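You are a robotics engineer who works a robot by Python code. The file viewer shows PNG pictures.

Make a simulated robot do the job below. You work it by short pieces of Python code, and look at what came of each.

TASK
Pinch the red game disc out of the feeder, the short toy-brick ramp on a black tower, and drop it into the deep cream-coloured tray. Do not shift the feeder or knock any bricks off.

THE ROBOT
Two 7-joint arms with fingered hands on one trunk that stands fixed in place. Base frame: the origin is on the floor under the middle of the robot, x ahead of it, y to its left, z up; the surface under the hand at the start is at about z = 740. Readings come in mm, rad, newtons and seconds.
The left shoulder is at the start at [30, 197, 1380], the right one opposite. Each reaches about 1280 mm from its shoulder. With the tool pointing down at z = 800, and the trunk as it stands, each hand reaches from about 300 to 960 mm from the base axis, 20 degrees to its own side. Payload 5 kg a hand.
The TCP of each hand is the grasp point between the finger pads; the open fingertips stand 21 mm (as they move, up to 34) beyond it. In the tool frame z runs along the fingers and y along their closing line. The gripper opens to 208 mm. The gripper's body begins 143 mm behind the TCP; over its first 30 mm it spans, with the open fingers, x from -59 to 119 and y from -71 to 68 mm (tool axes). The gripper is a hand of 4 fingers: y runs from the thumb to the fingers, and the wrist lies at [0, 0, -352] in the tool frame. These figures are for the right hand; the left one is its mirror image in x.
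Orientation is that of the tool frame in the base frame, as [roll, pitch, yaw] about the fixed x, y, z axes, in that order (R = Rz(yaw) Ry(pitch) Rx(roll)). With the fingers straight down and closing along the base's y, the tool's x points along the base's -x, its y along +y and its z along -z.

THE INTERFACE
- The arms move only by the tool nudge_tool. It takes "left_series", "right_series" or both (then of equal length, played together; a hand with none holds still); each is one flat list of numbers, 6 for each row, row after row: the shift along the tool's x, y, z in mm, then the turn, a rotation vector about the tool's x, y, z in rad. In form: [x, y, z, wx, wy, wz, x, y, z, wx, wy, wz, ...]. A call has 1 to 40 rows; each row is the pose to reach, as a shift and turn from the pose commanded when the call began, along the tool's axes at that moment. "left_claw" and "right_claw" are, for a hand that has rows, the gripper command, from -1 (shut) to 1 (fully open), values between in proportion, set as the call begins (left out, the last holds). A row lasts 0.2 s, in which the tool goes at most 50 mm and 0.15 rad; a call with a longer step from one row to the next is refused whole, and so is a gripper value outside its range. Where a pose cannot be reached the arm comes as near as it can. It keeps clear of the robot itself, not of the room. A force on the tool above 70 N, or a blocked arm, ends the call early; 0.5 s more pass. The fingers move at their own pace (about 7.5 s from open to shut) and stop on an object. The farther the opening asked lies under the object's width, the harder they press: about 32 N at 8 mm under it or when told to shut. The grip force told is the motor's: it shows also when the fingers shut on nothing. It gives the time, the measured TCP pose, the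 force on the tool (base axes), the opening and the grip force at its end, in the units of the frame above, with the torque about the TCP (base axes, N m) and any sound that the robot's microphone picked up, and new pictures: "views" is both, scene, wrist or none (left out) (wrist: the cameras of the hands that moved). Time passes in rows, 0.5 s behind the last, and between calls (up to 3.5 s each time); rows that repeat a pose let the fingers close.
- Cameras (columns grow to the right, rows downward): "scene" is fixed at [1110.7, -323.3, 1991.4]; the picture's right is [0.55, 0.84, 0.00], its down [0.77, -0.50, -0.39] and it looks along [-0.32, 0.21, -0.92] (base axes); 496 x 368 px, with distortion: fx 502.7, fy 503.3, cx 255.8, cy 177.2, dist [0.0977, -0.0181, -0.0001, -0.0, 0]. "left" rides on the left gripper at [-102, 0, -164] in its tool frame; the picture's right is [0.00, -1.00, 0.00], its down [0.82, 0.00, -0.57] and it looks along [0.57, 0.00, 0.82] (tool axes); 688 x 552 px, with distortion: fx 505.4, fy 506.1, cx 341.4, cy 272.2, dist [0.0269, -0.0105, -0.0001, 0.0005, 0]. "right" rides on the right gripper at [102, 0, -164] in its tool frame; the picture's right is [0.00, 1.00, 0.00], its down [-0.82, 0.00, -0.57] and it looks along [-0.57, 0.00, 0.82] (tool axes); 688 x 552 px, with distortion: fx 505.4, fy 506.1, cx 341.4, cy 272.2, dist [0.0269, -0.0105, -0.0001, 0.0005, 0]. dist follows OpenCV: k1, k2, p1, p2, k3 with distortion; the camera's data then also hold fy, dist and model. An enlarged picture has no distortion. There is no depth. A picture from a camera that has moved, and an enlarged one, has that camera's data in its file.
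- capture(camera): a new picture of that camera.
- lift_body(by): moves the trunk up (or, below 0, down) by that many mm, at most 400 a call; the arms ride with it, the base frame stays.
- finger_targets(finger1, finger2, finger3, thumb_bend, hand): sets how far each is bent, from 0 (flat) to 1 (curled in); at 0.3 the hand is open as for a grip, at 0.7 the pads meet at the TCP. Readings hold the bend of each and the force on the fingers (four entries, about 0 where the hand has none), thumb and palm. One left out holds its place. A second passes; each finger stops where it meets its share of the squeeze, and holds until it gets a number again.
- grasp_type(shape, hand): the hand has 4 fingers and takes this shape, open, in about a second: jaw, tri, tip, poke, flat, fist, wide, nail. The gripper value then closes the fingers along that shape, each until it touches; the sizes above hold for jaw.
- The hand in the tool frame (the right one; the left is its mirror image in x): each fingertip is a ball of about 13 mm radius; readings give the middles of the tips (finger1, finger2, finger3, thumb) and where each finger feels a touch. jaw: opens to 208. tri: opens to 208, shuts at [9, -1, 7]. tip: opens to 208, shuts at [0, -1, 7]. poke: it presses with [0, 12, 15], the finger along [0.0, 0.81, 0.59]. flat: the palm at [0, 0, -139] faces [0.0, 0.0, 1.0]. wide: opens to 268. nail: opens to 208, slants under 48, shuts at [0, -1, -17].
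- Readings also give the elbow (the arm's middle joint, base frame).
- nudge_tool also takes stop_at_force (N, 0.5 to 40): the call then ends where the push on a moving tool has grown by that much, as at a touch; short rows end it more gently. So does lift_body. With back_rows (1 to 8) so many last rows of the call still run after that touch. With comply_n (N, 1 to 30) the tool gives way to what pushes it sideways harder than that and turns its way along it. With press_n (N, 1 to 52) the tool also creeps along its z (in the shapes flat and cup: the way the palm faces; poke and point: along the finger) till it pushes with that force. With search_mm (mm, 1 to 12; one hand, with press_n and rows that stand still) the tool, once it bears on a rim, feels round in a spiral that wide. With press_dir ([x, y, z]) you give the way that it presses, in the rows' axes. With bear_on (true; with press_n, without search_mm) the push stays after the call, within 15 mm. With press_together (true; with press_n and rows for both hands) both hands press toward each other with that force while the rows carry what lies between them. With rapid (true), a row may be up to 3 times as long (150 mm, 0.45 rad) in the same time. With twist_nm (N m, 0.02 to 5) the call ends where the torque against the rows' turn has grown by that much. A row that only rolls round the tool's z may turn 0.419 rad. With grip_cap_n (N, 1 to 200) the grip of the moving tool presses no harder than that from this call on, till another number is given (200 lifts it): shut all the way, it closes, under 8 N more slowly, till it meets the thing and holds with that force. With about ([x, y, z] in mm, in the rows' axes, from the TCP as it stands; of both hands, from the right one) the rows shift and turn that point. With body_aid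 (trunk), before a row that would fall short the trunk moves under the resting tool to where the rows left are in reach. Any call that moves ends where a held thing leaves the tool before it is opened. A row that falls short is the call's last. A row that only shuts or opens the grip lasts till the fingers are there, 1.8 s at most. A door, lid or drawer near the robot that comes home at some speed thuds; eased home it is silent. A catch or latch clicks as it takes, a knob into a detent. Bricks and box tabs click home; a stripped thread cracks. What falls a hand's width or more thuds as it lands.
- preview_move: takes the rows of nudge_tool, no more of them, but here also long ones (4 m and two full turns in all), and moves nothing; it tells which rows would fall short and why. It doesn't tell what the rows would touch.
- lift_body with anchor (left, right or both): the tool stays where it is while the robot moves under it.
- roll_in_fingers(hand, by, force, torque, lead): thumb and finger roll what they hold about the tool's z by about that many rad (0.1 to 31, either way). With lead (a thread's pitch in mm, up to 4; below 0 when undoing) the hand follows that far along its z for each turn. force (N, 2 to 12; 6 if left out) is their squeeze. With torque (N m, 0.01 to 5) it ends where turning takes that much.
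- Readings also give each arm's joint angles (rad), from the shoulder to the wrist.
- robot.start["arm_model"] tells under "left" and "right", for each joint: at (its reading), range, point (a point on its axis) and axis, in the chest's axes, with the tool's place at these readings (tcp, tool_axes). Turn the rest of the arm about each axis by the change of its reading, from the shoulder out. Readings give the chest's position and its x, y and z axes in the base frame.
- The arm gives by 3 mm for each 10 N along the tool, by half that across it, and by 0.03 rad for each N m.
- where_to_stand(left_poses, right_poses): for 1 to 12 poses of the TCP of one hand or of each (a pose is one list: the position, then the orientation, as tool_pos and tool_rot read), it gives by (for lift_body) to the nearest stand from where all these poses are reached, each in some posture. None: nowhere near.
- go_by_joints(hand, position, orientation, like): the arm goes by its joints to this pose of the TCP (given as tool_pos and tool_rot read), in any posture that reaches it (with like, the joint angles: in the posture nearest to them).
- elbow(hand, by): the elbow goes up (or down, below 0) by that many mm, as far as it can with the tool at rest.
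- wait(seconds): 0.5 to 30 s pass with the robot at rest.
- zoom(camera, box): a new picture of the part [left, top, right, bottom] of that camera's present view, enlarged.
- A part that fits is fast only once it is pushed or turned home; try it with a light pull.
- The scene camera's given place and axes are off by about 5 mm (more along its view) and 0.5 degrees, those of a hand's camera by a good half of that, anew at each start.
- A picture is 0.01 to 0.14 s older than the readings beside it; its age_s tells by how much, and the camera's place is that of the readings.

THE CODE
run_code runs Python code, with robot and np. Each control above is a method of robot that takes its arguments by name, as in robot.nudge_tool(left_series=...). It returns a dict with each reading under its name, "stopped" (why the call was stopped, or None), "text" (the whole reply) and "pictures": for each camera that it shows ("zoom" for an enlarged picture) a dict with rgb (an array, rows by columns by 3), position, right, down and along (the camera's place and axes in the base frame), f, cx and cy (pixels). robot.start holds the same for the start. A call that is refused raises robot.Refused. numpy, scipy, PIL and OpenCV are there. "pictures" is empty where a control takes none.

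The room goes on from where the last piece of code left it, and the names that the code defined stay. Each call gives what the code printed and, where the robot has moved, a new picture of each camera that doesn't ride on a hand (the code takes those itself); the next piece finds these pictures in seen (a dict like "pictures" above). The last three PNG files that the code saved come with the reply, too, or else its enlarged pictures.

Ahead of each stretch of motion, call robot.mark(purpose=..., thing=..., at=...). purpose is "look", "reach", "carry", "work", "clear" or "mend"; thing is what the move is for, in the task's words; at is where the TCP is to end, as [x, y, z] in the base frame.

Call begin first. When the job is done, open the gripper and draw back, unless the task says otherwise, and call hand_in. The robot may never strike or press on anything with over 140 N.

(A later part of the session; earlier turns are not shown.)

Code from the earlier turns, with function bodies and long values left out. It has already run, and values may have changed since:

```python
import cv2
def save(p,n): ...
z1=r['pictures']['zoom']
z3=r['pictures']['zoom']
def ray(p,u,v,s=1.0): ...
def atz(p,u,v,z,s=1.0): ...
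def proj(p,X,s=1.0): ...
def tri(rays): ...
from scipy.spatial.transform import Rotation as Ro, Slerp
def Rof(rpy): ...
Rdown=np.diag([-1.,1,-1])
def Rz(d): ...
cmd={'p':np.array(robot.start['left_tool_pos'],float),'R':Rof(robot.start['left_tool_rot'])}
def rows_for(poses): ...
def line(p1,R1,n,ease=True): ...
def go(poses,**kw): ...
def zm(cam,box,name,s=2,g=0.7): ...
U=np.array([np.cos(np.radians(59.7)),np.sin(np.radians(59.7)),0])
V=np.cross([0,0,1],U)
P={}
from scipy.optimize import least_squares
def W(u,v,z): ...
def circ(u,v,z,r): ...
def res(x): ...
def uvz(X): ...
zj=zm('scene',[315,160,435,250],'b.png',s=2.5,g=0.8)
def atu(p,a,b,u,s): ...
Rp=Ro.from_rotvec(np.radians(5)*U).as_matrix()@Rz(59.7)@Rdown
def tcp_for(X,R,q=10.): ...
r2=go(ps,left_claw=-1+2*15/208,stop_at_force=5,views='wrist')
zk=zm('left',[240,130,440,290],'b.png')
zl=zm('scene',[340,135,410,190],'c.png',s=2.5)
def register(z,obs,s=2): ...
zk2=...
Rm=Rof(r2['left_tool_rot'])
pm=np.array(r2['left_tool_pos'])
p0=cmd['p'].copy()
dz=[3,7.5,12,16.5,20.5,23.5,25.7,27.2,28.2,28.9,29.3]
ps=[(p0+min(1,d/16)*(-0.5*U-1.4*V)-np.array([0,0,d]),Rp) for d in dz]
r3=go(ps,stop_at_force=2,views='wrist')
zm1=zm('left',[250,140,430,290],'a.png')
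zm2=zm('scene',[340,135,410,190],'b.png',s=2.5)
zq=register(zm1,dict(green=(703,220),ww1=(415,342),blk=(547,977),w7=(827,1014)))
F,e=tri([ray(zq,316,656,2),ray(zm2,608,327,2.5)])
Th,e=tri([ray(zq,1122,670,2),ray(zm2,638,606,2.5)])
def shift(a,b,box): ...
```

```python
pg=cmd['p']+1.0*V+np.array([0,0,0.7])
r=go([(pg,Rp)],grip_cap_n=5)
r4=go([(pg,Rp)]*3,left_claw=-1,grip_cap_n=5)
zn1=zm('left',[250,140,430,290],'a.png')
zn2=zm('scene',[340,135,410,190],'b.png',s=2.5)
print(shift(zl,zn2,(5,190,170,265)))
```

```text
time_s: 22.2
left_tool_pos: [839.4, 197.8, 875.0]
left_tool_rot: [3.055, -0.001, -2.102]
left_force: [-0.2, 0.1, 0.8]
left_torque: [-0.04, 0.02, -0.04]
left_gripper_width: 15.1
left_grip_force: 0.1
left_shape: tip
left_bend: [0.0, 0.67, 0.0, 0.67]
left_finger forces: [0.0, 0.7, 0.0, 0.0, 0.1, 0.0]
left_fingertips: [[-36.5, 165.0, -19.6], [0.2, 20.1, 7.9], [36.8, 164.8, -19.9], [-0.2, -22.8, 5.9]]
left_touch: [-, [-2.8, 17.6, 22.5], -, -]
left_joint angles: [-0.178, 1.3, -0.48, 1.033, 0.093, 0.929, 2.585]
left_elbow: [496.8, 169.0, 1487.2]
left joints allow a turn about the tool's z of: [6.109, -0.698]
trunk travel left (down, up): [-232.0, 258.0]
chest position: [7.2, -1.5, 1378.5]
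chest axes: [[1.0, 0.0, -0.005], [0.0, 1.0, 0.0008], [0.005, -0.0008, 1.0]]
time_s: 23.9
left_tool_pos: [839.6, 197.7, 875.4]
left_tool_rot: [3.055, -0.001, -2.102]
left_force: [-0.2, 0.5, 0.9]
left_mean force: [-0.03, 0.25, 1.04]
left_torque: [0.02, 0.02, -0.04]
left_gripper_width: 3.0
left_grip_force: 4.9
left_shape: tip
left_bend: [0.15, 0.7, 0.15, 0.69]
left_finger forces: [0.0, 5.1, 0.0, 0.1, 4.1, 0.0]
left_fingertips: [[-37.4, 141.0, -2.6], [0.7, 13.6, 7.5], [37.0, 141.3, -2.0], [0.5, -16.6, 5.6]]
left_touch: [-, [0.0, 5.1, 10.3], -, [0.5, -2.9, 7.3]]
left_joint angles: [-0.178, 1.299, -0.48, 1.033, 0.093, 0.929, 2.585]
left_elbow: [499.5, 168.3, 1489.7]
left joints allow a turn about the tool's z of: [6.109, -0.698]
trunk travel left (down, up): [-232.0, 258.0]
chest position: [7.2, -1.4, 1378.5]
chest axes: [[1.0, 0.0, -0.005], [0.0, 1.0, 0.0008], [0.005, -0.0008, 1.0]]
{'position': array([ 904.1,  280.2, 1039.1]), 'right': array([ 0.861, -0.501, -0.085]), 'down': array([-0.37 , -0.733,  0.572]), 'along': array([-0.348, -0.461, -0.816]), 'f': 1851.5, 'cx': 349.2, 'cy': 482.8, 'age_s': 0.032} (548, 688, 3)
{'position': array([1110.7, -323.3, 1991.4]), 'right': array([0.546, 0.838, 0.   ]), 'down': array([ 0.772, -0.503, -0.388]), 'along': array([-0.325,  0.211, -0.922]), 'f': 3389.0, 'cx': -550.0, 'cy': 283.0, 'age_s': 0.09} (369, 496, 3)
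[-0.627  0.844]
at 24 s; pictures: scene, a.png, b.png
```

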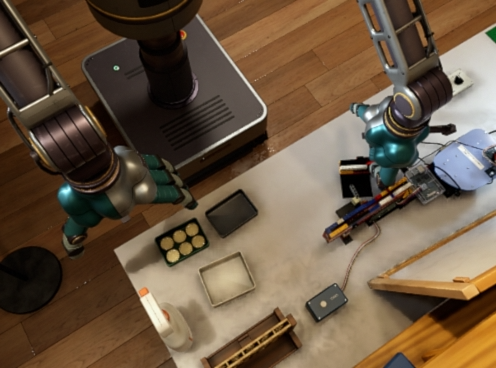

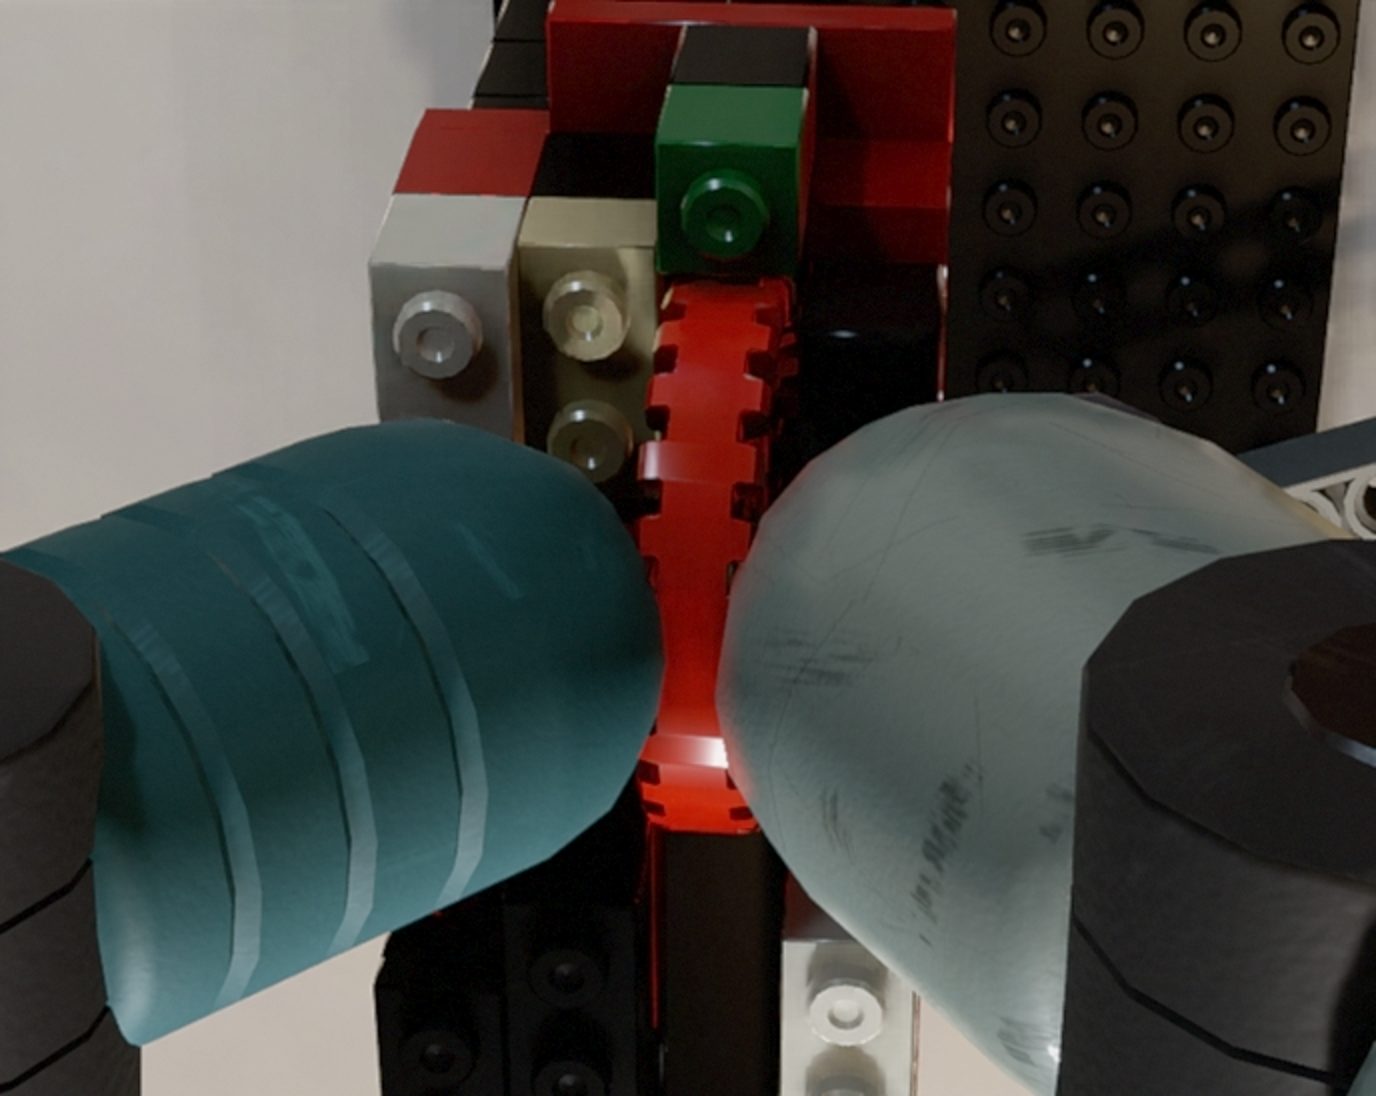

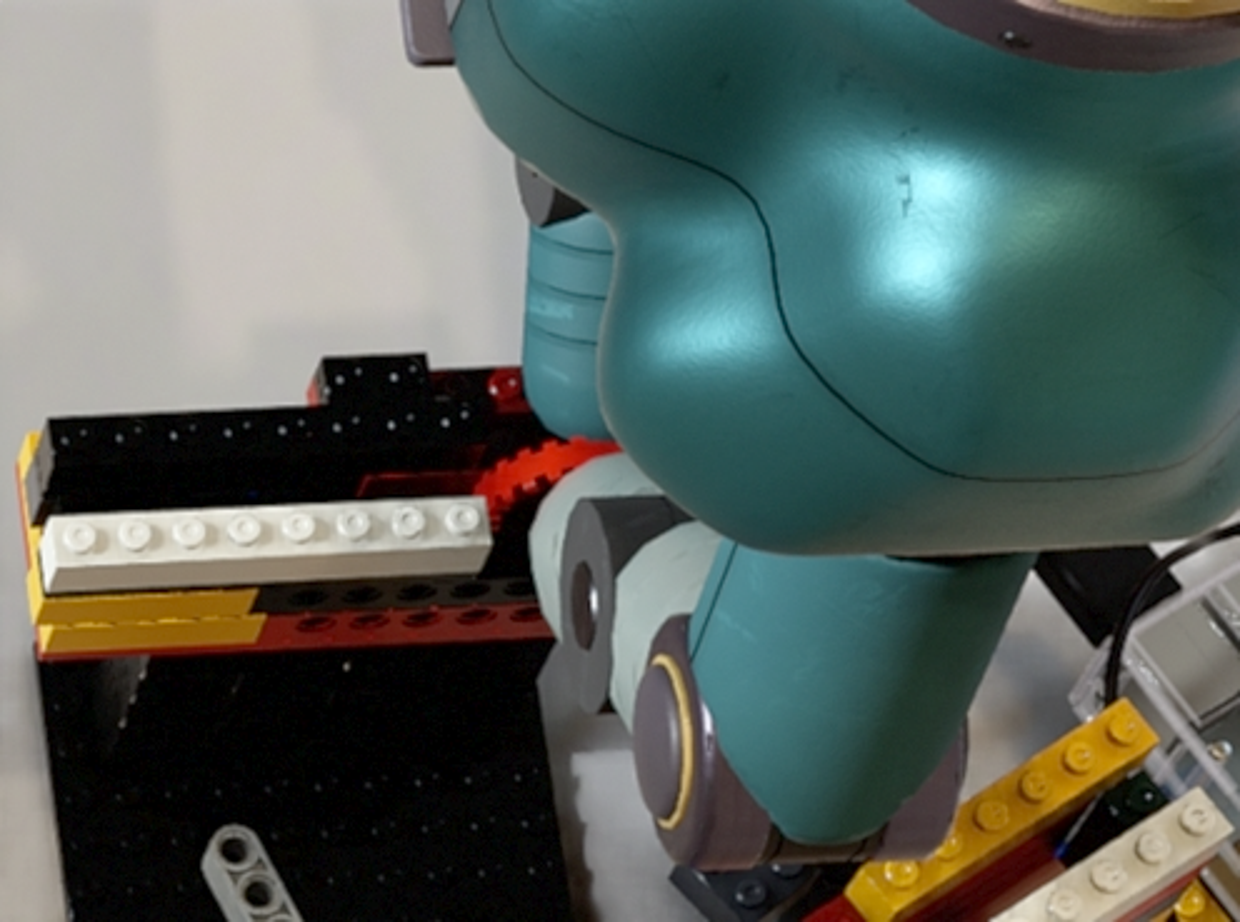

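```python
robot.mark(purpose='carry',thing='red game disc',at=[864,-243,795])
p0=cmd['p'].copy()
ps=[(p0+np.array([0,0,d]),Rp) for d in [1,3,6,10,14,18,23,28,33,38,43,47,50]]
r5=go(ps,stop_at_force=3,views='wrist')
zo1=zm('left',[240,80,440,290],'a.png')
zo2=zm('scene',[340,135,410,190],'b.png',s=2.5)
print(shift(zl,zo2,(5,190,170,265)))
```

```text
time_s: 27.0
left_tool_pos: [838.0, 199.3, 923.7]
left_tool_rot: [3.059, -0.001, -2.101]
left_force: [-0.4, -0.7, -0.4]
left_torque: [0.04, -0.03, 0.02]
left_gripper_width: 2.8
left_grip_force: 4.9
left_shape: tip
left_bend: [0.21, 0.7, 0.21, 0.69]
left_finger forces: [0.1, 4.2, 0.0, 0.0, 4.2, 0.0]
left_fingertips: [[-37.0, 131.6, 2.9], [0.7, 13.6, 7.5], [36.4, 131.0, 2.5], [0.5, -16.6, 5.6]]
left_touch: [-, [0.2, 3.5, 7.8], -, [0.0, -2.3, 7.6]]
left_joint angles: [-0.211, 1.225, -0.492, 1.08, 0.089, 0.962, 2.581]
left_elbow: [488.1, 166.3, 1524.6]
left joints allow a turn about the tool's z of: [6.109, -0.698]
trunk travel left (down, up): [-232.0, 258.0]
chest position: [7.0, -1.5, 1378.5]
chest axes: [[1.0, 0.0, -0.0049], [0.0, 1.0, 0.0008], [0.0049, -0.0008, 1.0]]
{'position': array([ 901.7,  281.7, 1089.3]), 'right': array([ 0.863, -0.499, -0.082]), 'down': array([-0.369, -0.732,  0.572]), 'along': array([-0.346, -0.463, -0.816]), 'f': 1325.2, 'cx': 347.6, 'cy': 501.2, 'age_s': 0.03} (548, 688, 3)
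{'position': array([1110.7, -323.3, 1991.4]), 'right': array([0.546, 0.838, 0.   ]), 'down': array([ 0.772, -0.503, -0.388]), 'along': array([-0.325,  0.211, -0.922]), 'f': 3389.0, 'cx': -550.0, 'cy': 283.0, 'age_s': 0.088} (369, 496, 3)
[1.043 1.053]
at 27 s; pictures: scene, a.png, b.png
```

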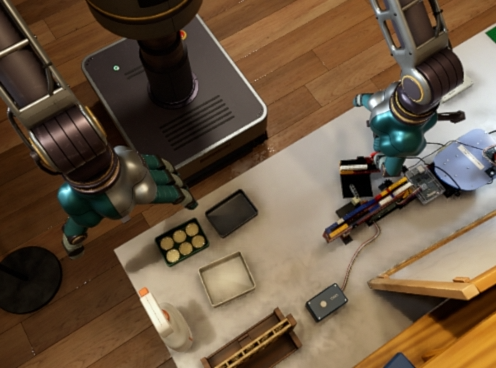

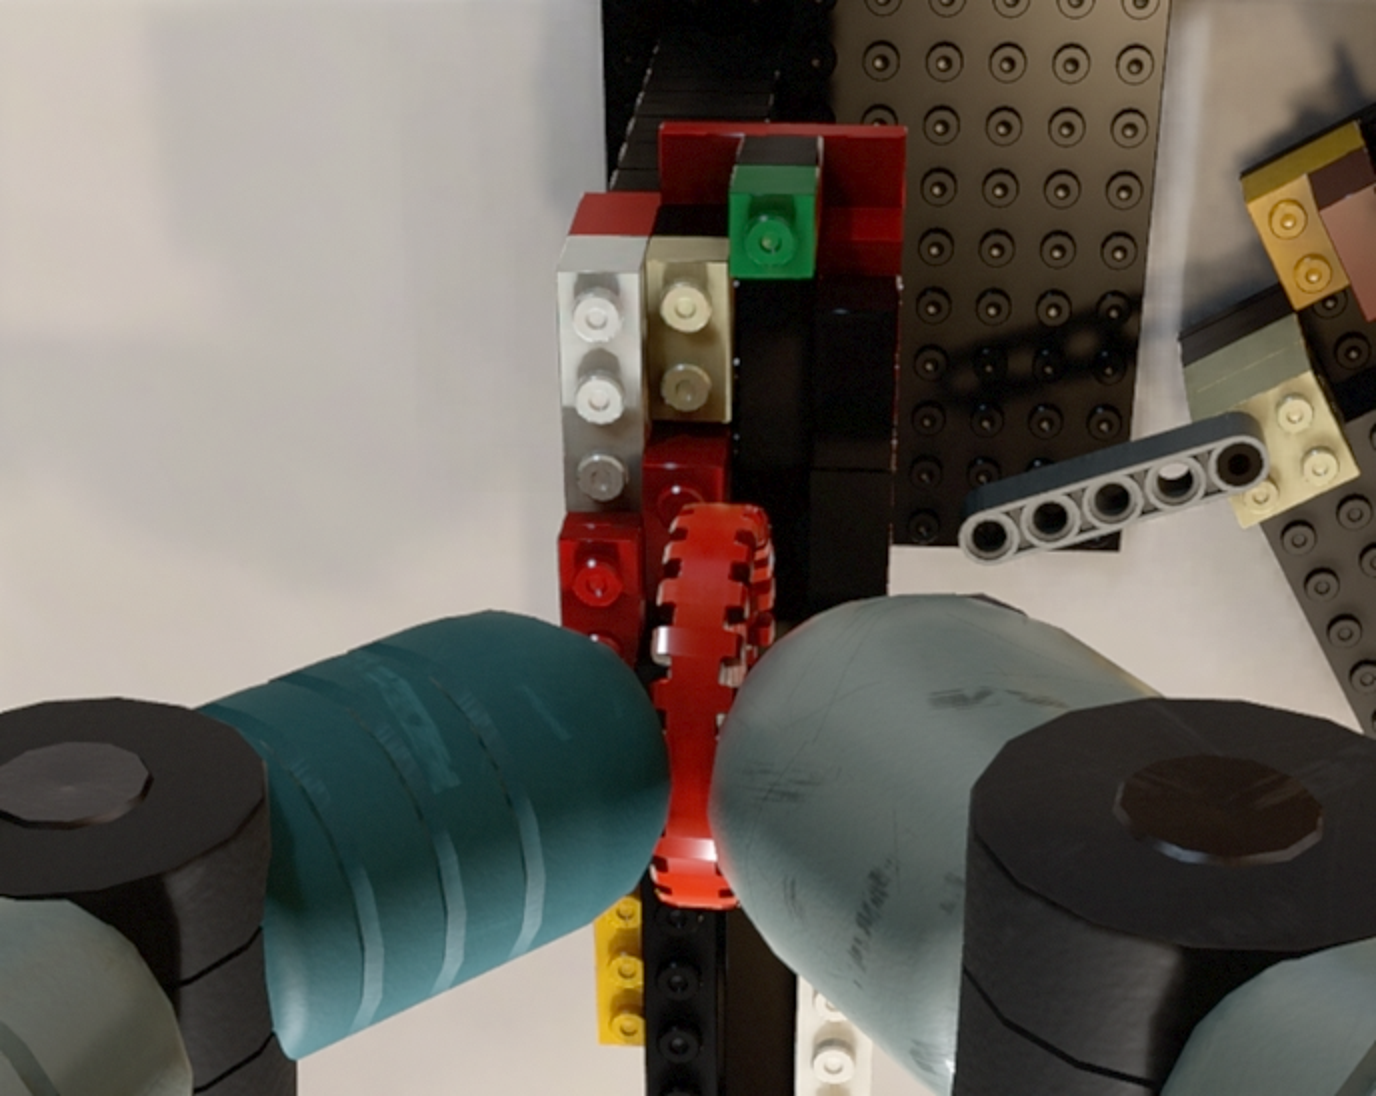

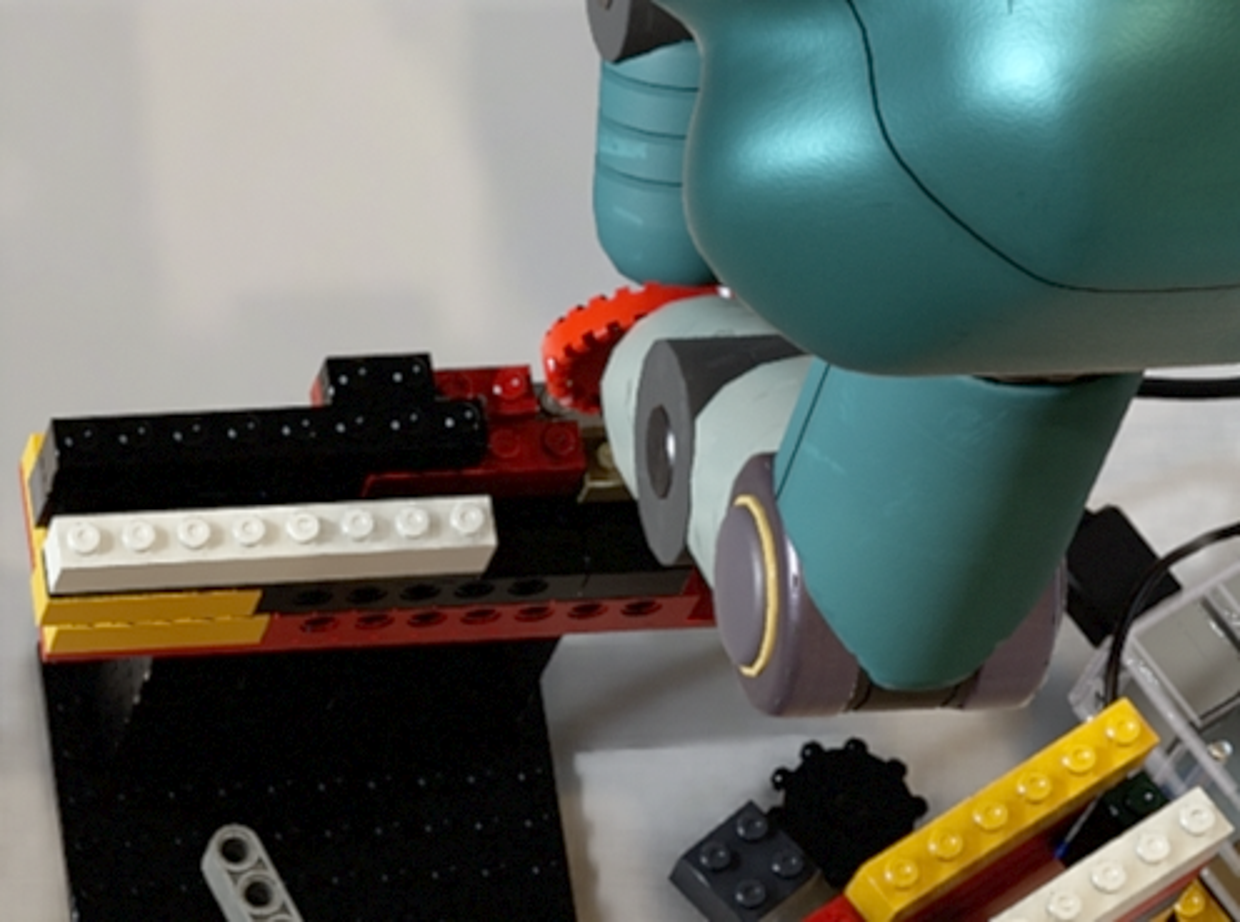

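```python
print('ramp end',atz(zj,140,708,872,2.5),atz(zj,183,768,872,2.5),'foot',atz(z3,603,505,780,2),'timer',atz(z3,716,490,770,2),atz(z3,833,408,770,2),'black tray',atz(z3,527,122,755,2),atz(z3,388,227,755,2))
def seg(pts,r,n=6):
    pts=np.array(pts,float);return [(a+(b-a)*t,r) for a,b in zip(pts[:-1],pts[1:]) for t in np.linspace(0,1,n)]
LH=[]
for x in(-37,37): LH+=seg([(x,55,-140),(x,110,-85),(x,131,-30),(x,129,5)],15)
LH+=seg([(0,55,-140),(0,75,-65),(0,38,-20),(0,14,8)],15)+seg([(0,-45,-150),(0,-70,-65)],23)+seg([(0,-70,-65),(0,-36,-23),(0,-17,6)],17)
for x in(-30,30):
    for y in(-38,38): LH.append((np.array([x,y,-175.]),40))
LH+=seg([(0,0,-220),(0,0,-352)],52)+seg([(-60,0,-175),(-102,0,-168)],24)+[(np.array([0,-2,22.]),16)]
RHs=[]
for x in(-37,0,37): RHs+=seg([(x,55,-140),(x,105,-82),(x,120,-28),(x,117,8)],17)
for x in(-30,30):
    for y in(-38,38): RHs.append((np.array([x,y,-175.]),40))
RHs+=seg([(0,0,-220),(0,0,-352)],52)
RP=np.array([np.array([711,-363.5,1034.4])+Rdown@p for p,_ in RHs]);RR=np.array([r for _,r in RHs])
LP=np.array([p for p,_ in LH]);LR=np.array([r for _,r in LH])
boxes=dict(feeder=([780,115,740],[865,228,864]),ramp=([910,5,740],[945,235,880]),table=([0,-900,0],[1500,900,740]),foot=([965,-380,740],[1080,-155,785]),frame=([1000,-380,740],[1060,-160,960]),timer=([995,-115,740],[1060,0,775]),btray=([700,-200,740],[795,-70,758]))
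def clear(p,R):
    X=p+LP@R.T;o={}
    for k,(a,b) in boxes.items(): o[k]=(np.linalg.norm(np.maximum(0,np.maximum(a-X,X-b)),axis=1)-LR).min()
    o['right']=(np.linalg.norm(X[:,None]-RP[None],axis=2)-LR[:,None]-RR[None]).min()
    rim=np.array([q for q,_ in seg([(808,-294,778),(826,-183,778),(920,-198,778),(903,-309,778),(808,-294,778)],2,20)])
    o['rim']=(np.linalg.norm(X[:,None]-rim[None],axis=2)-LR[:,None]-2).min()
    return o
def lean(deg,az): return Ro.from_rotvec(np.radians(deg)*np.array([-np.sin(np.radians(az)),np.cos(np.radians(az)),0])).as_matrix()
Rt=lean(18,122)@Rz(-14)@Rdown
pt=np.array([863,-243,786.])-Rt@np.array([0,-2,22.])
print(pt,np.linalg.norm(pt+Rt@[0,0,-352]-[30,197,1380]),{k:round(v) for k,v in clear(pt,Rt).items()})
B=[cmd['p'],np.array([825,60,965.]),np.array([835,-170,925.]),pt]
rv=Ro.from_matrix(cmd['R'].T@Rt).as_rotvec();carry=[]
N=28
for i in range(1,N+1):
    s=(1-np.cos(np.pi*i/N))/2
    p=(1-s)**3*B[0]+3*s*(1-s)**2*B[1]+3*s*s*(1-s)*B[2]+s**3*B[3]
    carry.append((p,cmd['R']@Ro.from_rotvec(rv*s).as_matrix()))
cs=[clear(*c) for c in carry]
print({k:round(min(c[k] for c in cs)) for k in cs[0]})
print(robot.preview_move(left_series=rows_for(carry))['text'])
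```

```text
ramp end [915.124   1.098 872.   ] [931.679   0.897 872.   ] foot [ 988.792 -184.647  780.   ] timer [1017.44  -121.868  770.   ] [1016.28   -33.923  770.   ] black tray [756.62 -86.6  755.  ] [ 767.401 -199.628  755.   ]
[ 859.917 -235.352  806.494] 876.9699042027482 {'feeder': 196, 'ramp': 101, 'table': 11, 'foot': 33, 'frame': 52, 'timer': 51, 'btray': 50, 'right': 17, 'rim': 18}
{'feeder': 21, 'ramp': 34, 'table': 11, 'foot': 33, 'frame': 52, 'timer': 51, 'btray': 43, 'right': 4, 'rim': 18}
every row is in reach
left fingertips at the last pose, as now bent (base frame): [[929.0, -121.0, 786.0], [864.0, -224.0, 799.0], [858.0, -105.0, 770.0], [855.0, -253.0, 807.0]]
at 27 s; pictures: scene
```

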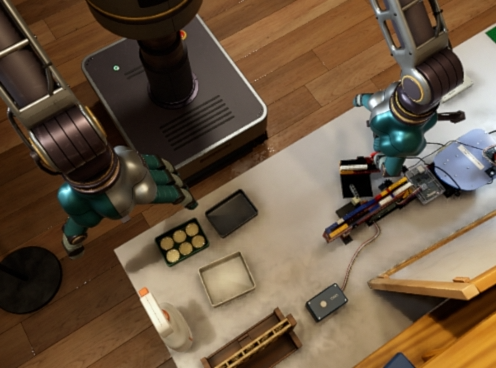

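```python
Rt=lean(19,106)@Rz(-22)@Rdown
pt=np.array([864,-241,788.])-Rt@np.array([0,-2,22.])
print(pt,np.linalg.norm(pt+Rt@[0,0,-352]-[30,197,1380]),{k:round(v) for k,v in clear(pt,Rt).items()})
B=[cmd['p'],np.array([825,70,975.]),np.array([858,-160,905.]),pt]
rv=Ro.from_matrix(cmd['R'].T@Rt).as_rotvec();carry=[]
for i in range(1,N+1):
    s=(1-np.cos(np.pi*i/N))/2
    p=(1-s)**3*B[0]+3*s*(1-s)**2*B[1]+3*s*s*(1-s)*B[2]+s**3*B[3]
    carry.append((p,cmd['R']@Ro.from_rotvec(rv*s).as_matrix()))
cs=[clear(*c) for c in carry]
print({k:round(min(c[k] for c in cs)) for k in cs[0]})
print(robot.preview_move(left_series=rows_for(carry))['text'])
```

```text
[ 862.799 -232.343  808.288] 894.921191754349 {'feeder': 195, 'ramp': 90, 'table': 8, 'foot': 14, 'frame': 41, 'timer': 36, 'btray': 69, 'right': 31, 'rim': 17}
{'feeder': 21, 'ramp': 11, 'table': 8, 'foot': 14, 'frame': 41, 'timer': 36, 'btray': 57, 'right': 26, 'rim': 17}
every row is in reach
left fingertips at the last pose, as now bent (base frame): [[947.0, -130.0, 782.0], [868.0, -222.0, 800.0], [879.0, -104.0, 767.0], [856.0, -249.0, 810.0]]
at 27 s; pictures: scene
```

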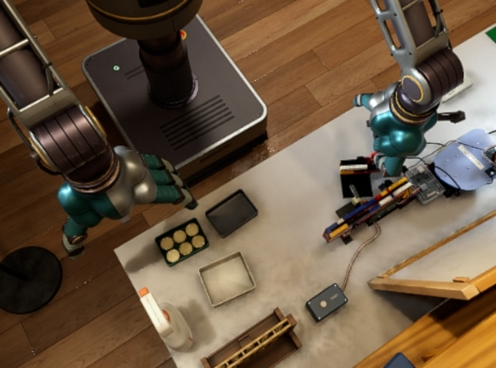

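```python
Rt=lean(19,106)@Rz(-17)@Rdown
pt=np.array([864,-241,793.])-Rt@np.array([0,-2,22.])
B=[cmd['p'],np.array([820,75,980.]),np.array([855,-170,922.]),pt]
rv=Ro.from_matrix(cmd['R'].T@Rt).as_rotvec();carry=[]
for i in range(1,N+1):
    s=(1-np.cos(np.pi*i/N))/2
    p=(1-s)**3*B[0]+3*s*(1-s)**2*B[1]+3*s*s*(1-s)*B[2]+s**3*B[3]
    carry.append((p,cmd['R']@Ro.from_rotvec(rv*s).as_matrix()))
cs=[clear(*c) for c in carry]
m={k:round(min(c[k] for c in cs)) for k in cs[0]};print(m)
if m['ramp']>=18 and m['right']>=18 and m['table']>=10:
    robot.mark(purpose='carry',thing='red game disc into the deep cream-coloured tray',at=[float(x) for x in pt])
    r6=go(carry,views='wrist')
    save(r6['pictures']['left'],'a.png')
    zp=zm('right',[360,130,620,340],'b.png',s=1.5,g=0.9)
```

```text
{'feeder': 21, 'ramp': 21, 'table': 12, 'foot': 25, 'frame': 39, 'timer': 44, 'btray': 52, 'right': 22, 'rim': 20}
time_s: 33.0
left_tool_pos: [861.1, -232.4, 814.2]
left_tool_rot: [-2.861, 0.177, 2.871]
left_force: [0.6, 0.0, 0.7]
left_torque: [-0.01, 0.02, 0.01]
left_gripper_width: 2.8
left_grip_force: 4.6
left_shape: tip
left_bend: [0.21, 0.7, 0.21, 0.69]
left_finger forces: [0.1, 4.2, 0.0, 0.1, 4.0, 0.1]
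left_fingertips: [[-37.0, 131.6, 2.9], [0.7, 13.6, 7.5], [36.4, 131.0, 2.5], [0.5, -16.6, 5.6]]
left_touch: [-, [-0.2, 2.6, 7.6], -, [-0.7, -3.1, 6.4]]
left_joint angles: [-0.272, 1.573, -0.002, 0.773, -0.08, 0.716, 1.588]
left_elbow: [489.3, 60.2, 1384.1]
left joints allow a turn about the tool's z of: [4.887, -1.571]
trunk travel left (down, up): [-232.0, 258.0]
chest position: [7.9, -2.0, 1378.6]
chest axes: [[1.0, 0.0, -0.005], [0.0, 1.0, 0.0018], [0.005, -0.0018, 1.0]]
{'position': array([ 607.3, -363.5, 1197.3]), 'right': array([0.005, 1.   , 0.001]), 'down': array([ 0.821, -0.005,  0.571]), 'along': array([ 0.571, -0.002, -0.821]), 'f': 1322.1, 'cx': -41.9, 'cy': 370.7, 'age_s': 0.029} (548, 688, 3)
at 33 s; pictures: scene, a.png, b.png
```

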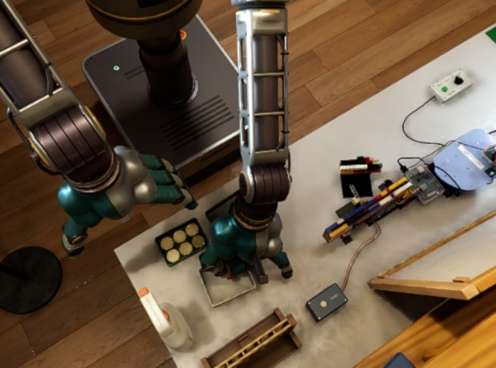

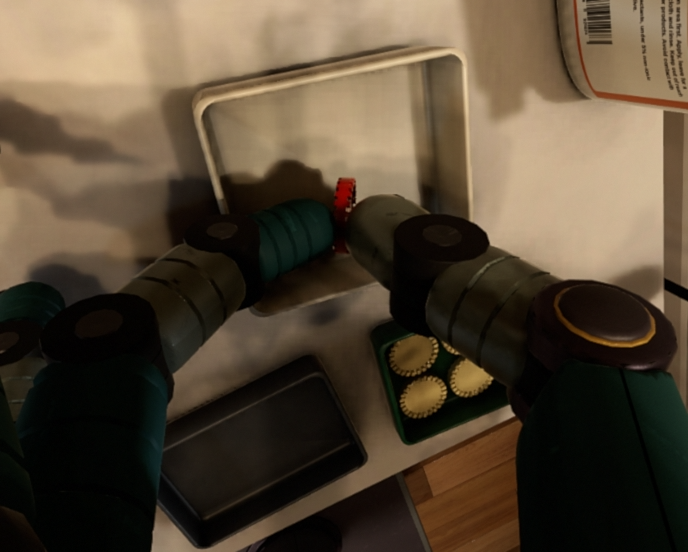

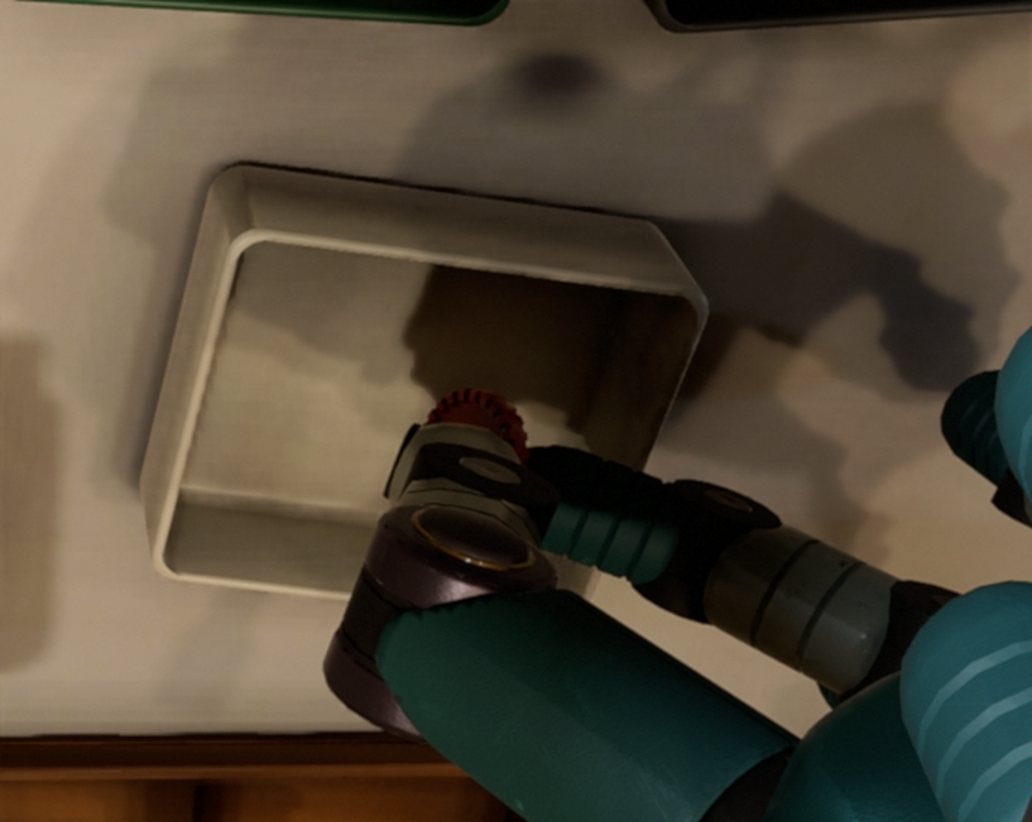

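```python
pend=np.array([815,-90,960.])
robot.mark(purpose='clear',thing='red game disc',at=[float(x) for x in pend])
r7=go([(cmd['p'],cmd['R'])]*2,left_claw=-1+2*22/208,views='wrist')
save(r7['pictures']['left'],'a.png')
zp=zm('right',[360,130,620,340],'b.png',s=1.5,g=0.8)
```

```text
time_s: 34.6
left_tool_pos: [861.3, -232.5, 814.4]
left_tool_rot: [-2.861, 0.177, 2.871]
left_force: [-0.1, 0.6, 1.2]
left_mean force: [-0.19, -0.19, 0.05]
left_torque: [0.0, 0.0, -0.01]
left_gripper_width: 21.1
left_grip_force: 0.0
left_shape: tip
left_bend: [0.0, 0.66, 0.0, 0.66]
left_finger forces: [0.0, 0.1, 0.0, 0.0, 0.0, 0.0]
left_fingertips: [[-37.2, 164.3, -19.0], [0.1, 24.3, 8.5], [37.0, 163.3, -19.4], [0.1, -25.8, 5.7]]
left_joint angles: [-0.272, 1.571, -0.002, 0.773, -0.08, 0.716, 1.588]
left_elbow: [489.3, 60.2, 1384.1]
left joints allow a turn about the tool's z of: [4.887, -1.571]
trunk travel left (down, up): [-232.0, 258.0]
chest position: [7.9, -2.0, 1378.6]
chest axes: [[1.0, 0.0, -0.005], [0.0, 1.0, 0.0018], [0.005, -0.0018, 1.0]]
{'position': array([ 607.3, -363.6, 1197.2]), 'right': array([0.005, 1.   , 0.001]), 'down': array([ 0.821, -0.005,  0.571]), 'along': array([ 0.571, -0.002, -0.821]), 'f': 1322.1, 'cx': -41.9, 'cy': 370.7, 'age_s': 0.037} (548, 688, 3)
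at 35 s; pictures: scene, a.png, b.png
```

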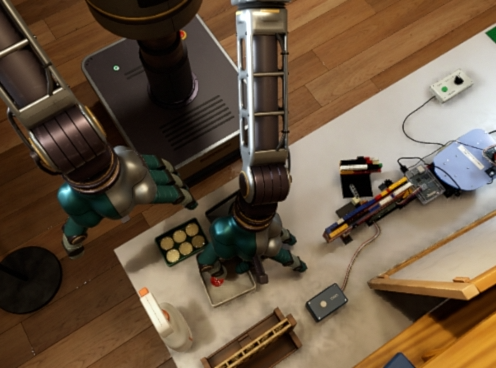

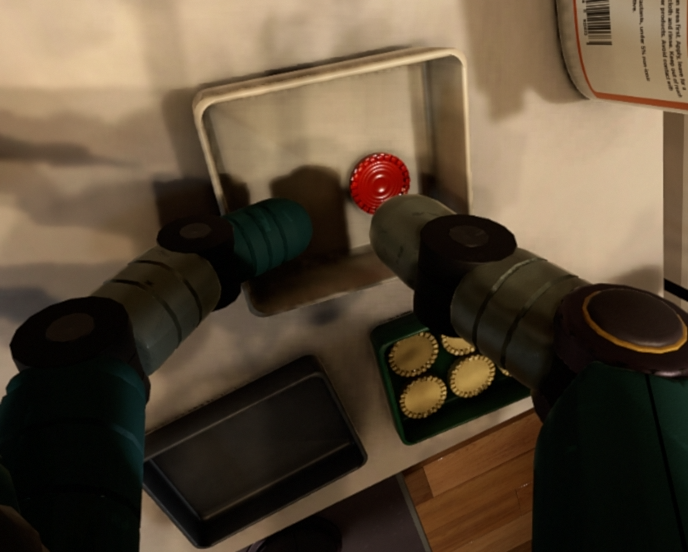

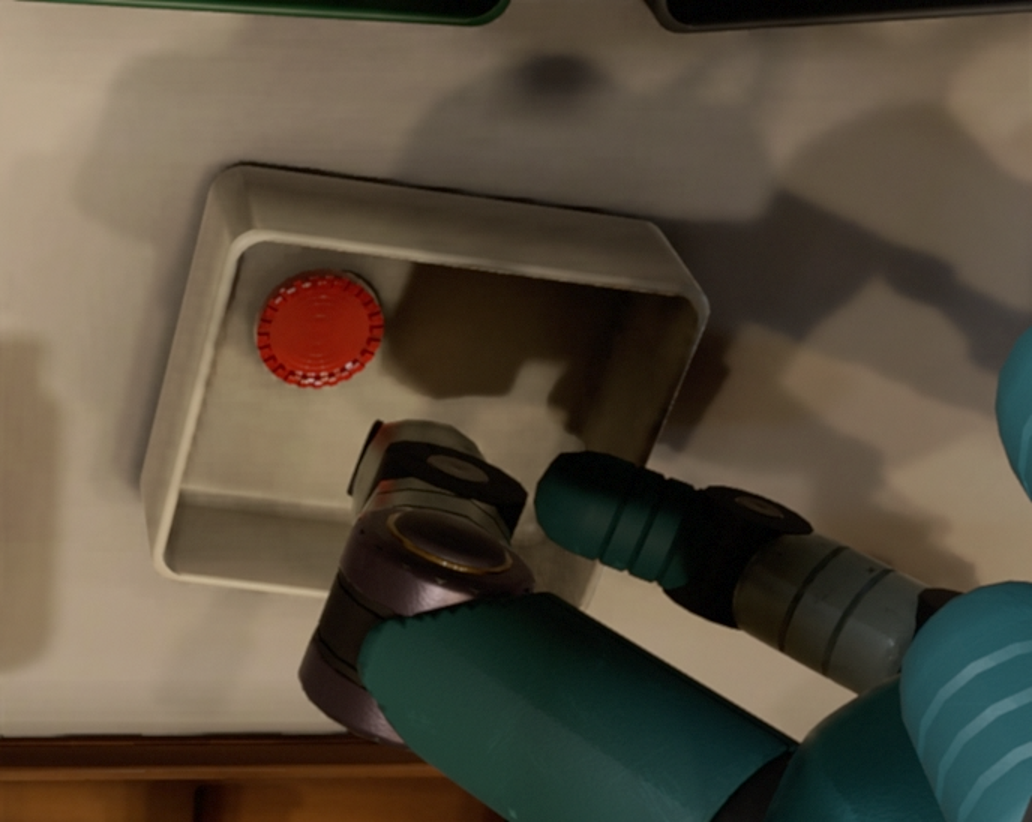

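```python
ex=[]
for x in(-37,37): ex+=seg([(x,55,-140),(x,125,-88),(x,165,-19)],15)
ex+=seg([(0,-45,-150),(0,-85,-70)],23)+seg([(0,-85,-70),(0,-45,6)],17)
LP=np.array([p for p,_ in LH[:-1]+ex]);LR=np.array([r for _,r in LH[:-1]+ex])
pend=np.array([830,-95,970.])
B=[cmd['p'],np.array([858,-205,870.]),np.array([845,-140,945.]),pend]
Re=lean(12,106)@Rz(-10)@Rdown
rv=Ro.from_matrix(cmd['R'].T@Re).as_rotvec();back=[]
for i in range(1,13):
    s=(1-np.cos(np.pi*i/12))/2
    back.append(((1-s)**3*B[0]+3*s*(1-s)**2*B[1]+3*s*s*(1-s)*B[2]+s**3*B[3],cmd['R']@Ro.from_rotvec(rv*s).as_matrix()))
cs=[clear(*c) for c in back]
m={k:round(min(c[k] for c in cs)) for k in cs[0]};print(m)
if min(m.values())>=15:
    robot.mark(purpose='clear',thing='deep cream-coloured tray',at=[float(x) for x in pend])
    r8=go(back,left_claw=-0.2)
    ze1=zm('scene',[333,145,393,190],'a.png',s=2.5,g=1)
    print('feeder shift mm',shift(z1,ze1,(40,110,270,245))*1220/z1['f'])
    ze2=zm('scene',[130,180,370,368],'b.png',s=2,g=1)
    ze3=zm('scene',[300,100,496,260],'c.png',s=2,g=1)
```

```text
{'feeder': 81, 'ramp': 9, 'table': 15, 'foot': 27, 'frame': 41, 'timer': 38, 'btray': 58, 'right': 23, 'rim': 22}
at 35 s; pictures: none, as the robot has not moved
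```

```python
pend=np.array([808,-85,970.])
B=[cmd['p'],np.array([855,-205,870.]),np.array([830,-135,945.]),pend]
Re=lean(12,106)@Rz(-2)@Rdown
rv=Ro.from_matrix(cmd['R'].T@Re).as_rotvec();back=[]
for i in range(1,13):
    s=(1-np.cos(np.pi*i/12))/2
    back.append(((1-s)**3*B[0]+3*s*(1-s)**2*B[1]+3*s*s*(1-s)*B[2]+s**3*B[3],cmd['R']@Ro.from_rotvec(rv*s).as_matrix()))
cs=[clear(*c) for c in back]
m={k:round(min(c[k] for c in cs)) for k in cs[0]};print(m)
if min(m.values())>=14:
    robot.mark(purpose='clear',thing='deep cream-coloured tray',at=[float(x) for x in pend])
    r8=go(back,left_claw=-0.2)
    ze1=zm('scene',[333,145,393,190],'a.png',s=2.5,g=1)
    print('feeder shift mm',shift(z1,ze1,(40,110,270,245))*1220/z1['f'])
    ze2=zm('scene',[130,180,370,368],'b.png',s=2,g=1)
    ze3=zm('scene',[300,100,496,260],'c.png',s=2,g=1)
```

```text
{'feeder': 77, 'ramp': 3, 'table': 15, 'foot': 27, 'frame': 41, 'timer': 39, 'btray': 56, 'right': 21, 'rim': 22}
at 35 s; pictures: none, as the robot has not moved
```

```python
for (p,R),c in zip(back,cs):
    X=p+LP@R.T;a,b=boxes['ramp'];d=np.linalg.norm(np.maximum(0,np.maximum(a-X,X-b)),axis=1)-LR;i=d.argmin()
    print(p.round(),LP[i].round(),X[i].round(),round(d[i]),round(c['right']))
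def mk(B,Re,n=13):
    rv=Ro.from_matrix(cmd['R'].T@Re).as_rotvec();o=[]
    for i in range(1,n+1):
        s=(1-np.cos(np.pi*i/n))/2
        o.append(((1-s)**3*B[0]+3*s*(1-s)**2*B[1]+3*s*s*(1-s)*B[2]+s**3*B[3],cmd['R']@Ro.from_rotvec(rv*s).as_matrix()))
    cs=[clear(*c) for c in o];return o,{k:round(min(c[k] for c in cs)) for k in cs[0]}
boxes['ramp']=([910,-4,740],[945,235,880])
for b1,b2,e,l,y in [((858,-222,880),(845,-175,940),(835,-145,965),15,-8),((850,-220,880),(835,-175,940),(825,-135,965),16,-5),((860,-225,890),(855,-190,945),(850,-160,970),16,-8)]:
    print(mk([cmd['p'],np.array(b1),np.array(b2),np.array(e)],lean(l,106)@Rz(y)@Rdown)[1])
```

```text
[ 862. -231.  816.] [ 37. 165. -19.] [875. -64. 783.] 63 26
[ 861. -226.  825.] [ 37. 165. -19.] [871. -60. 792.] 60 23
[ 858. -218.  839.] [ 37. 165. -19.] [865. -51. 808.] 56 21
[ 854. -205.  858.] [-37. 165. -19.] [928. -53. 839.] 43 24
[ 848. -188.  880.] [-37. 165. -19.] [917. -33. 862.] 23 31
[ 841. -167.  904.] [-37. 165. -19.] [904. -10. 887.] 3 41
[ 833. -146.  925.] [-37. 165. -19.] [891.  14. 909.] 20 38
[ 825. -125.  943.] [-37. 129.   5.] [876.  -5. 913.] 34 43
[ 818. -108.  956.] [-37. 129.   5.] [865.  14. 927.] 50 51
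[812. -95. 964.] [-37. 129.   5.] [857.  28. 936.] 62 58
[809. -88. 969.] [-37. 129.   5.] [852.  36. 941.] 69 62
[808. -85. 970.] [-37. 129.   5.] [850.  39. 942.] 71 64
{'feeder': 105, 'ramp': 21, 'table': 15, 'foot': 26, 'frame': 41, 'timer': 38, 'btray': 58, 'right': 18, 'rim': 23}
{'feeder': 96, 'ramp': 16, 'table': 15, 'foot': 26, 'frame': 41, 'timer': 39, 'btray': 56, 'right': 16, 'rim': 23}
{'feeder': 118, 'ramp': 32, 'table': 15, 'foot': 26, 'frame': 41, 'timer': 38, 'btray': 58, 'right': 18, 'rim': 23}
at 35 s; pictures: none, as the robot has not moved
```

```python
pend=np.array([848,-145,975.])
back,m=mk([cmd['p'],np.array([862,-220,890.]),np.array([857,-185,945.]),pend],lean(16,106)@Rz(-8)@Rdown)
print(m); pv=robot.preview_move(left_series=rows_for(back))['text'];print(pv)
if min(m.values())>=14 and 'every row is in reach' in pv:
    robot.mark(purpose='clear',thing='deep cream-coloured tray',at=[float(x) for x in pend])
    r8=go(back,left_claw=-0.25)
    ze1=zm('scene',[333,145,393,190],'a.png',s=2.5,g=1)
    print('feeder shift mm',shift(z1,ze1,(40,110,270,245))*1220/z1['f'])
    ze2=zm('scene',[130,180,370,368],'b.png',s=2,g=1)
    save(robot.capture(camera='right')['pictures']['right'],'c.png')
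```

```text
{'feeder': 110, 'ramp': 27, 'table': 15, 'foot': 26, 'frame': 41, 'timer': 38, 'btray': 58, 'right': 19, 'rim': 23}
every row is in reach
left fingertips at the last pose, as now bent (base frame): [[906.0, 13.0, 959.0], [851.0, -124.0, 963.0], [833.0, 22.0, 950.0], [843.0, -171.0, 978.0]]
time_s: 37.6
left_tool_pos: [846.2, -143.2, 978.5]
left_tool_rot: [-2.884, 0.112, 3.013]
left_force: [-1.1, 0.4, 0.0]
left_torque: [0.01, 0.03, -0.02]
left_gripper_width: 76.8
left_grip_force: 0.1
left_shape: tip
left_bend: [0.0, 0.55, 0.0, 0.55]
left_finger forces: [0.1, 0.0, 0.0, 0.0, 0.0, 0.1]
left_fingertips: [[-37.2, 164.3, -19.0], [0.4, 51.9, 9.1], [37.0, 163.3, -19.4], [-0.2, -53.5, 7.1]]
left_joint angles: [-0.286, 1.196, -0.047, 1.136, -0.077, 0.754, 1.738]
left_elbow: [473.0, 124.6, 1551.3]
left joints allow a turn about the tool's z of: [5.236, -1.745]
trunk travel left (down, up): [-232.0, 258.0]
chest position: [7.8, -1.5, 1378.4]
chest axes: [[1.0, 0.0, -0.0049], [0.0, 1.0, 0.0015], [0.0049, -0.0015, 1.0]]
{'position': array([1110.7, -323.3, 1991.4]), 'right': array([0.546, 0.838, 0.   ]), 'down': array([ 0.772, -0.503, -0.388]), 'along': array([-0.325,  0.211, -0.922]), 'f': 4132.5, 'cx': -628.6, 'cy': 263.6, 'age_s': 0.072} (369, 496, 3)
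feeder shift mm [0.335 0.375]
{'position': array([1110.7, -323.3, 1991.4]), 'right': array([0.546, 0.838, 0.   ]), 'down': array([ 0.772, -0.503, -0.388]), 'along': array([-0.325,  0.211, -0.922]), 'f': 1000.7, 'cx': 259.3, 'cy': -5.7, 'age_s': 0.072} (369, 496, 3)
at 38 s; pictures: scene, a.png, b.png, c.png
```

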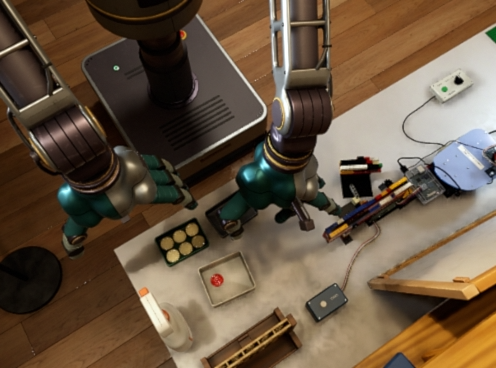

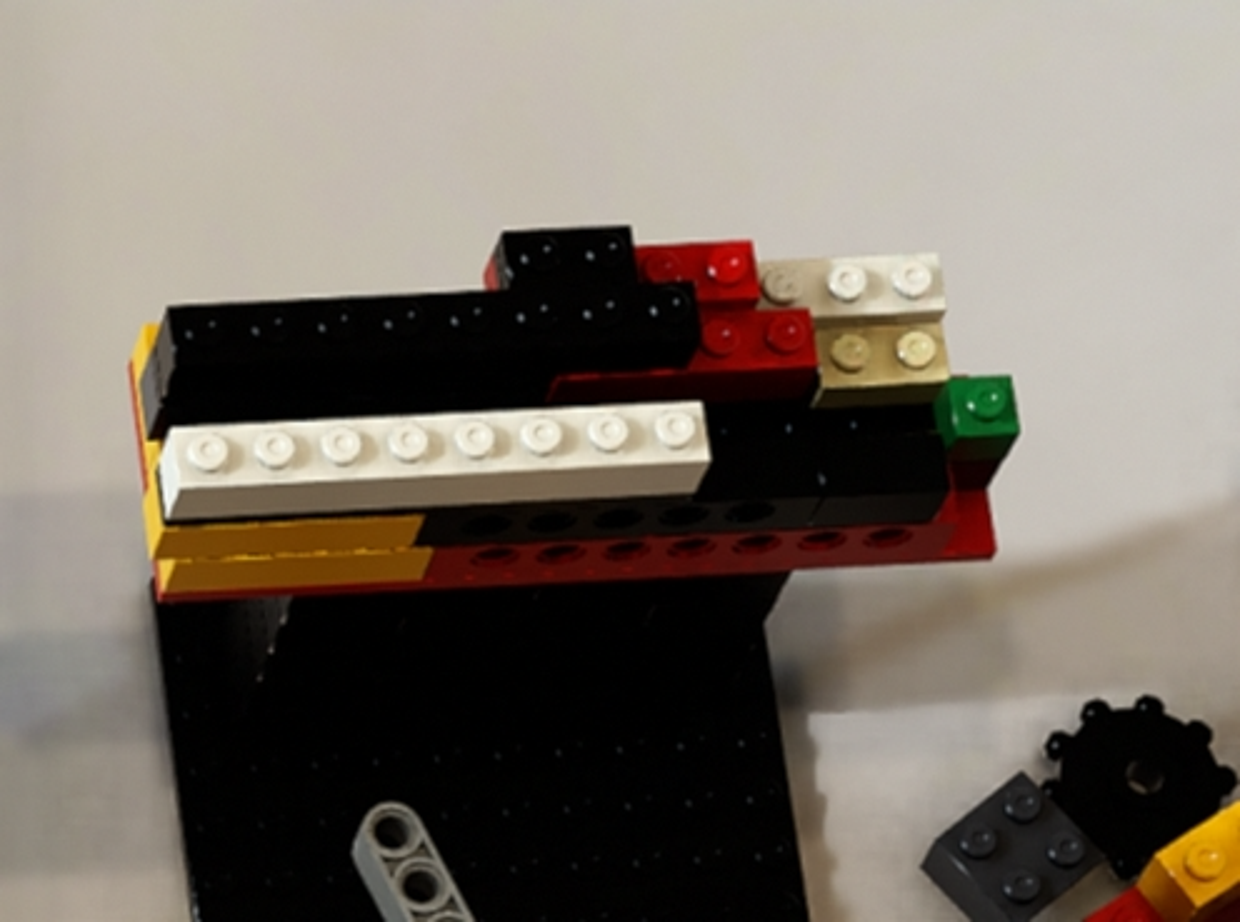

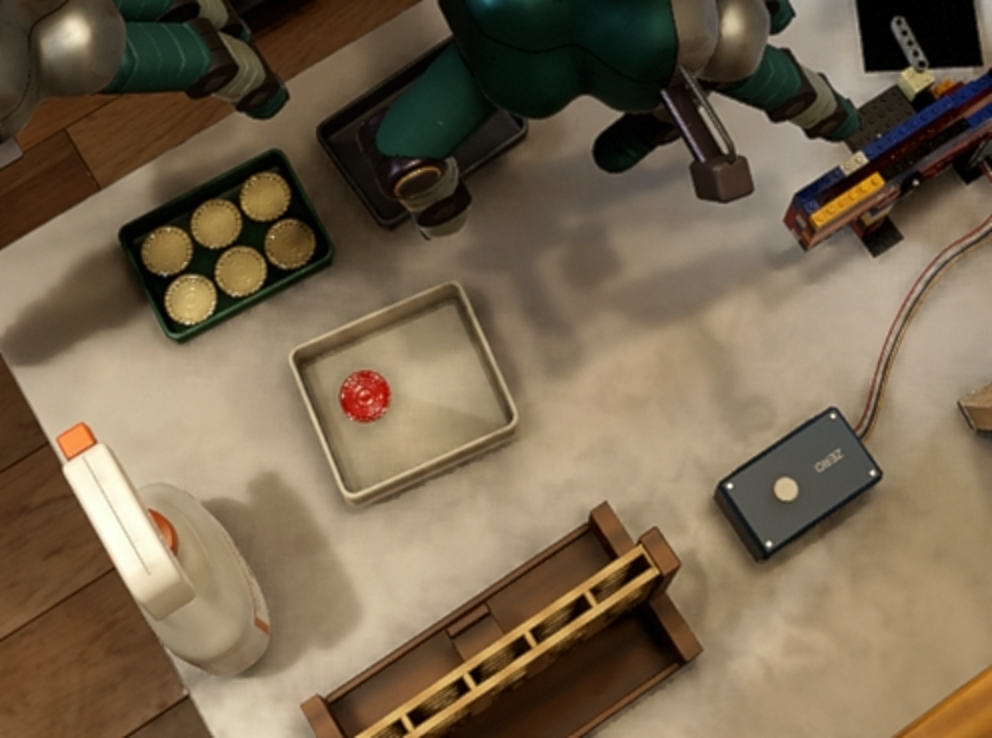

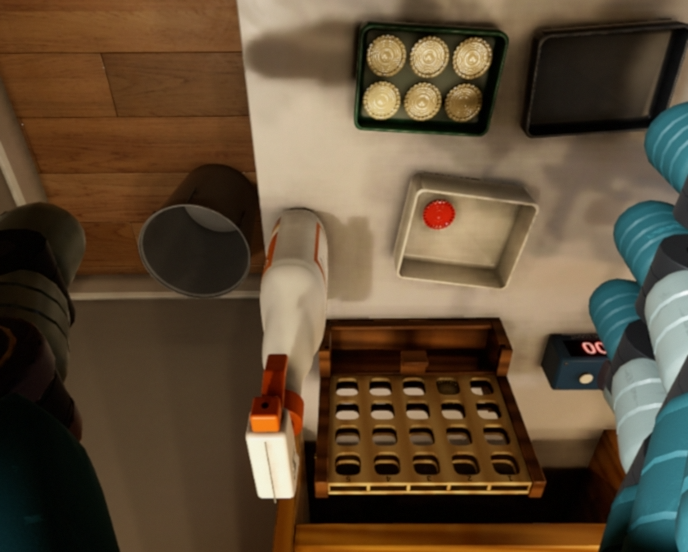

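Request:
hand_in()

```text
Handed in.
```

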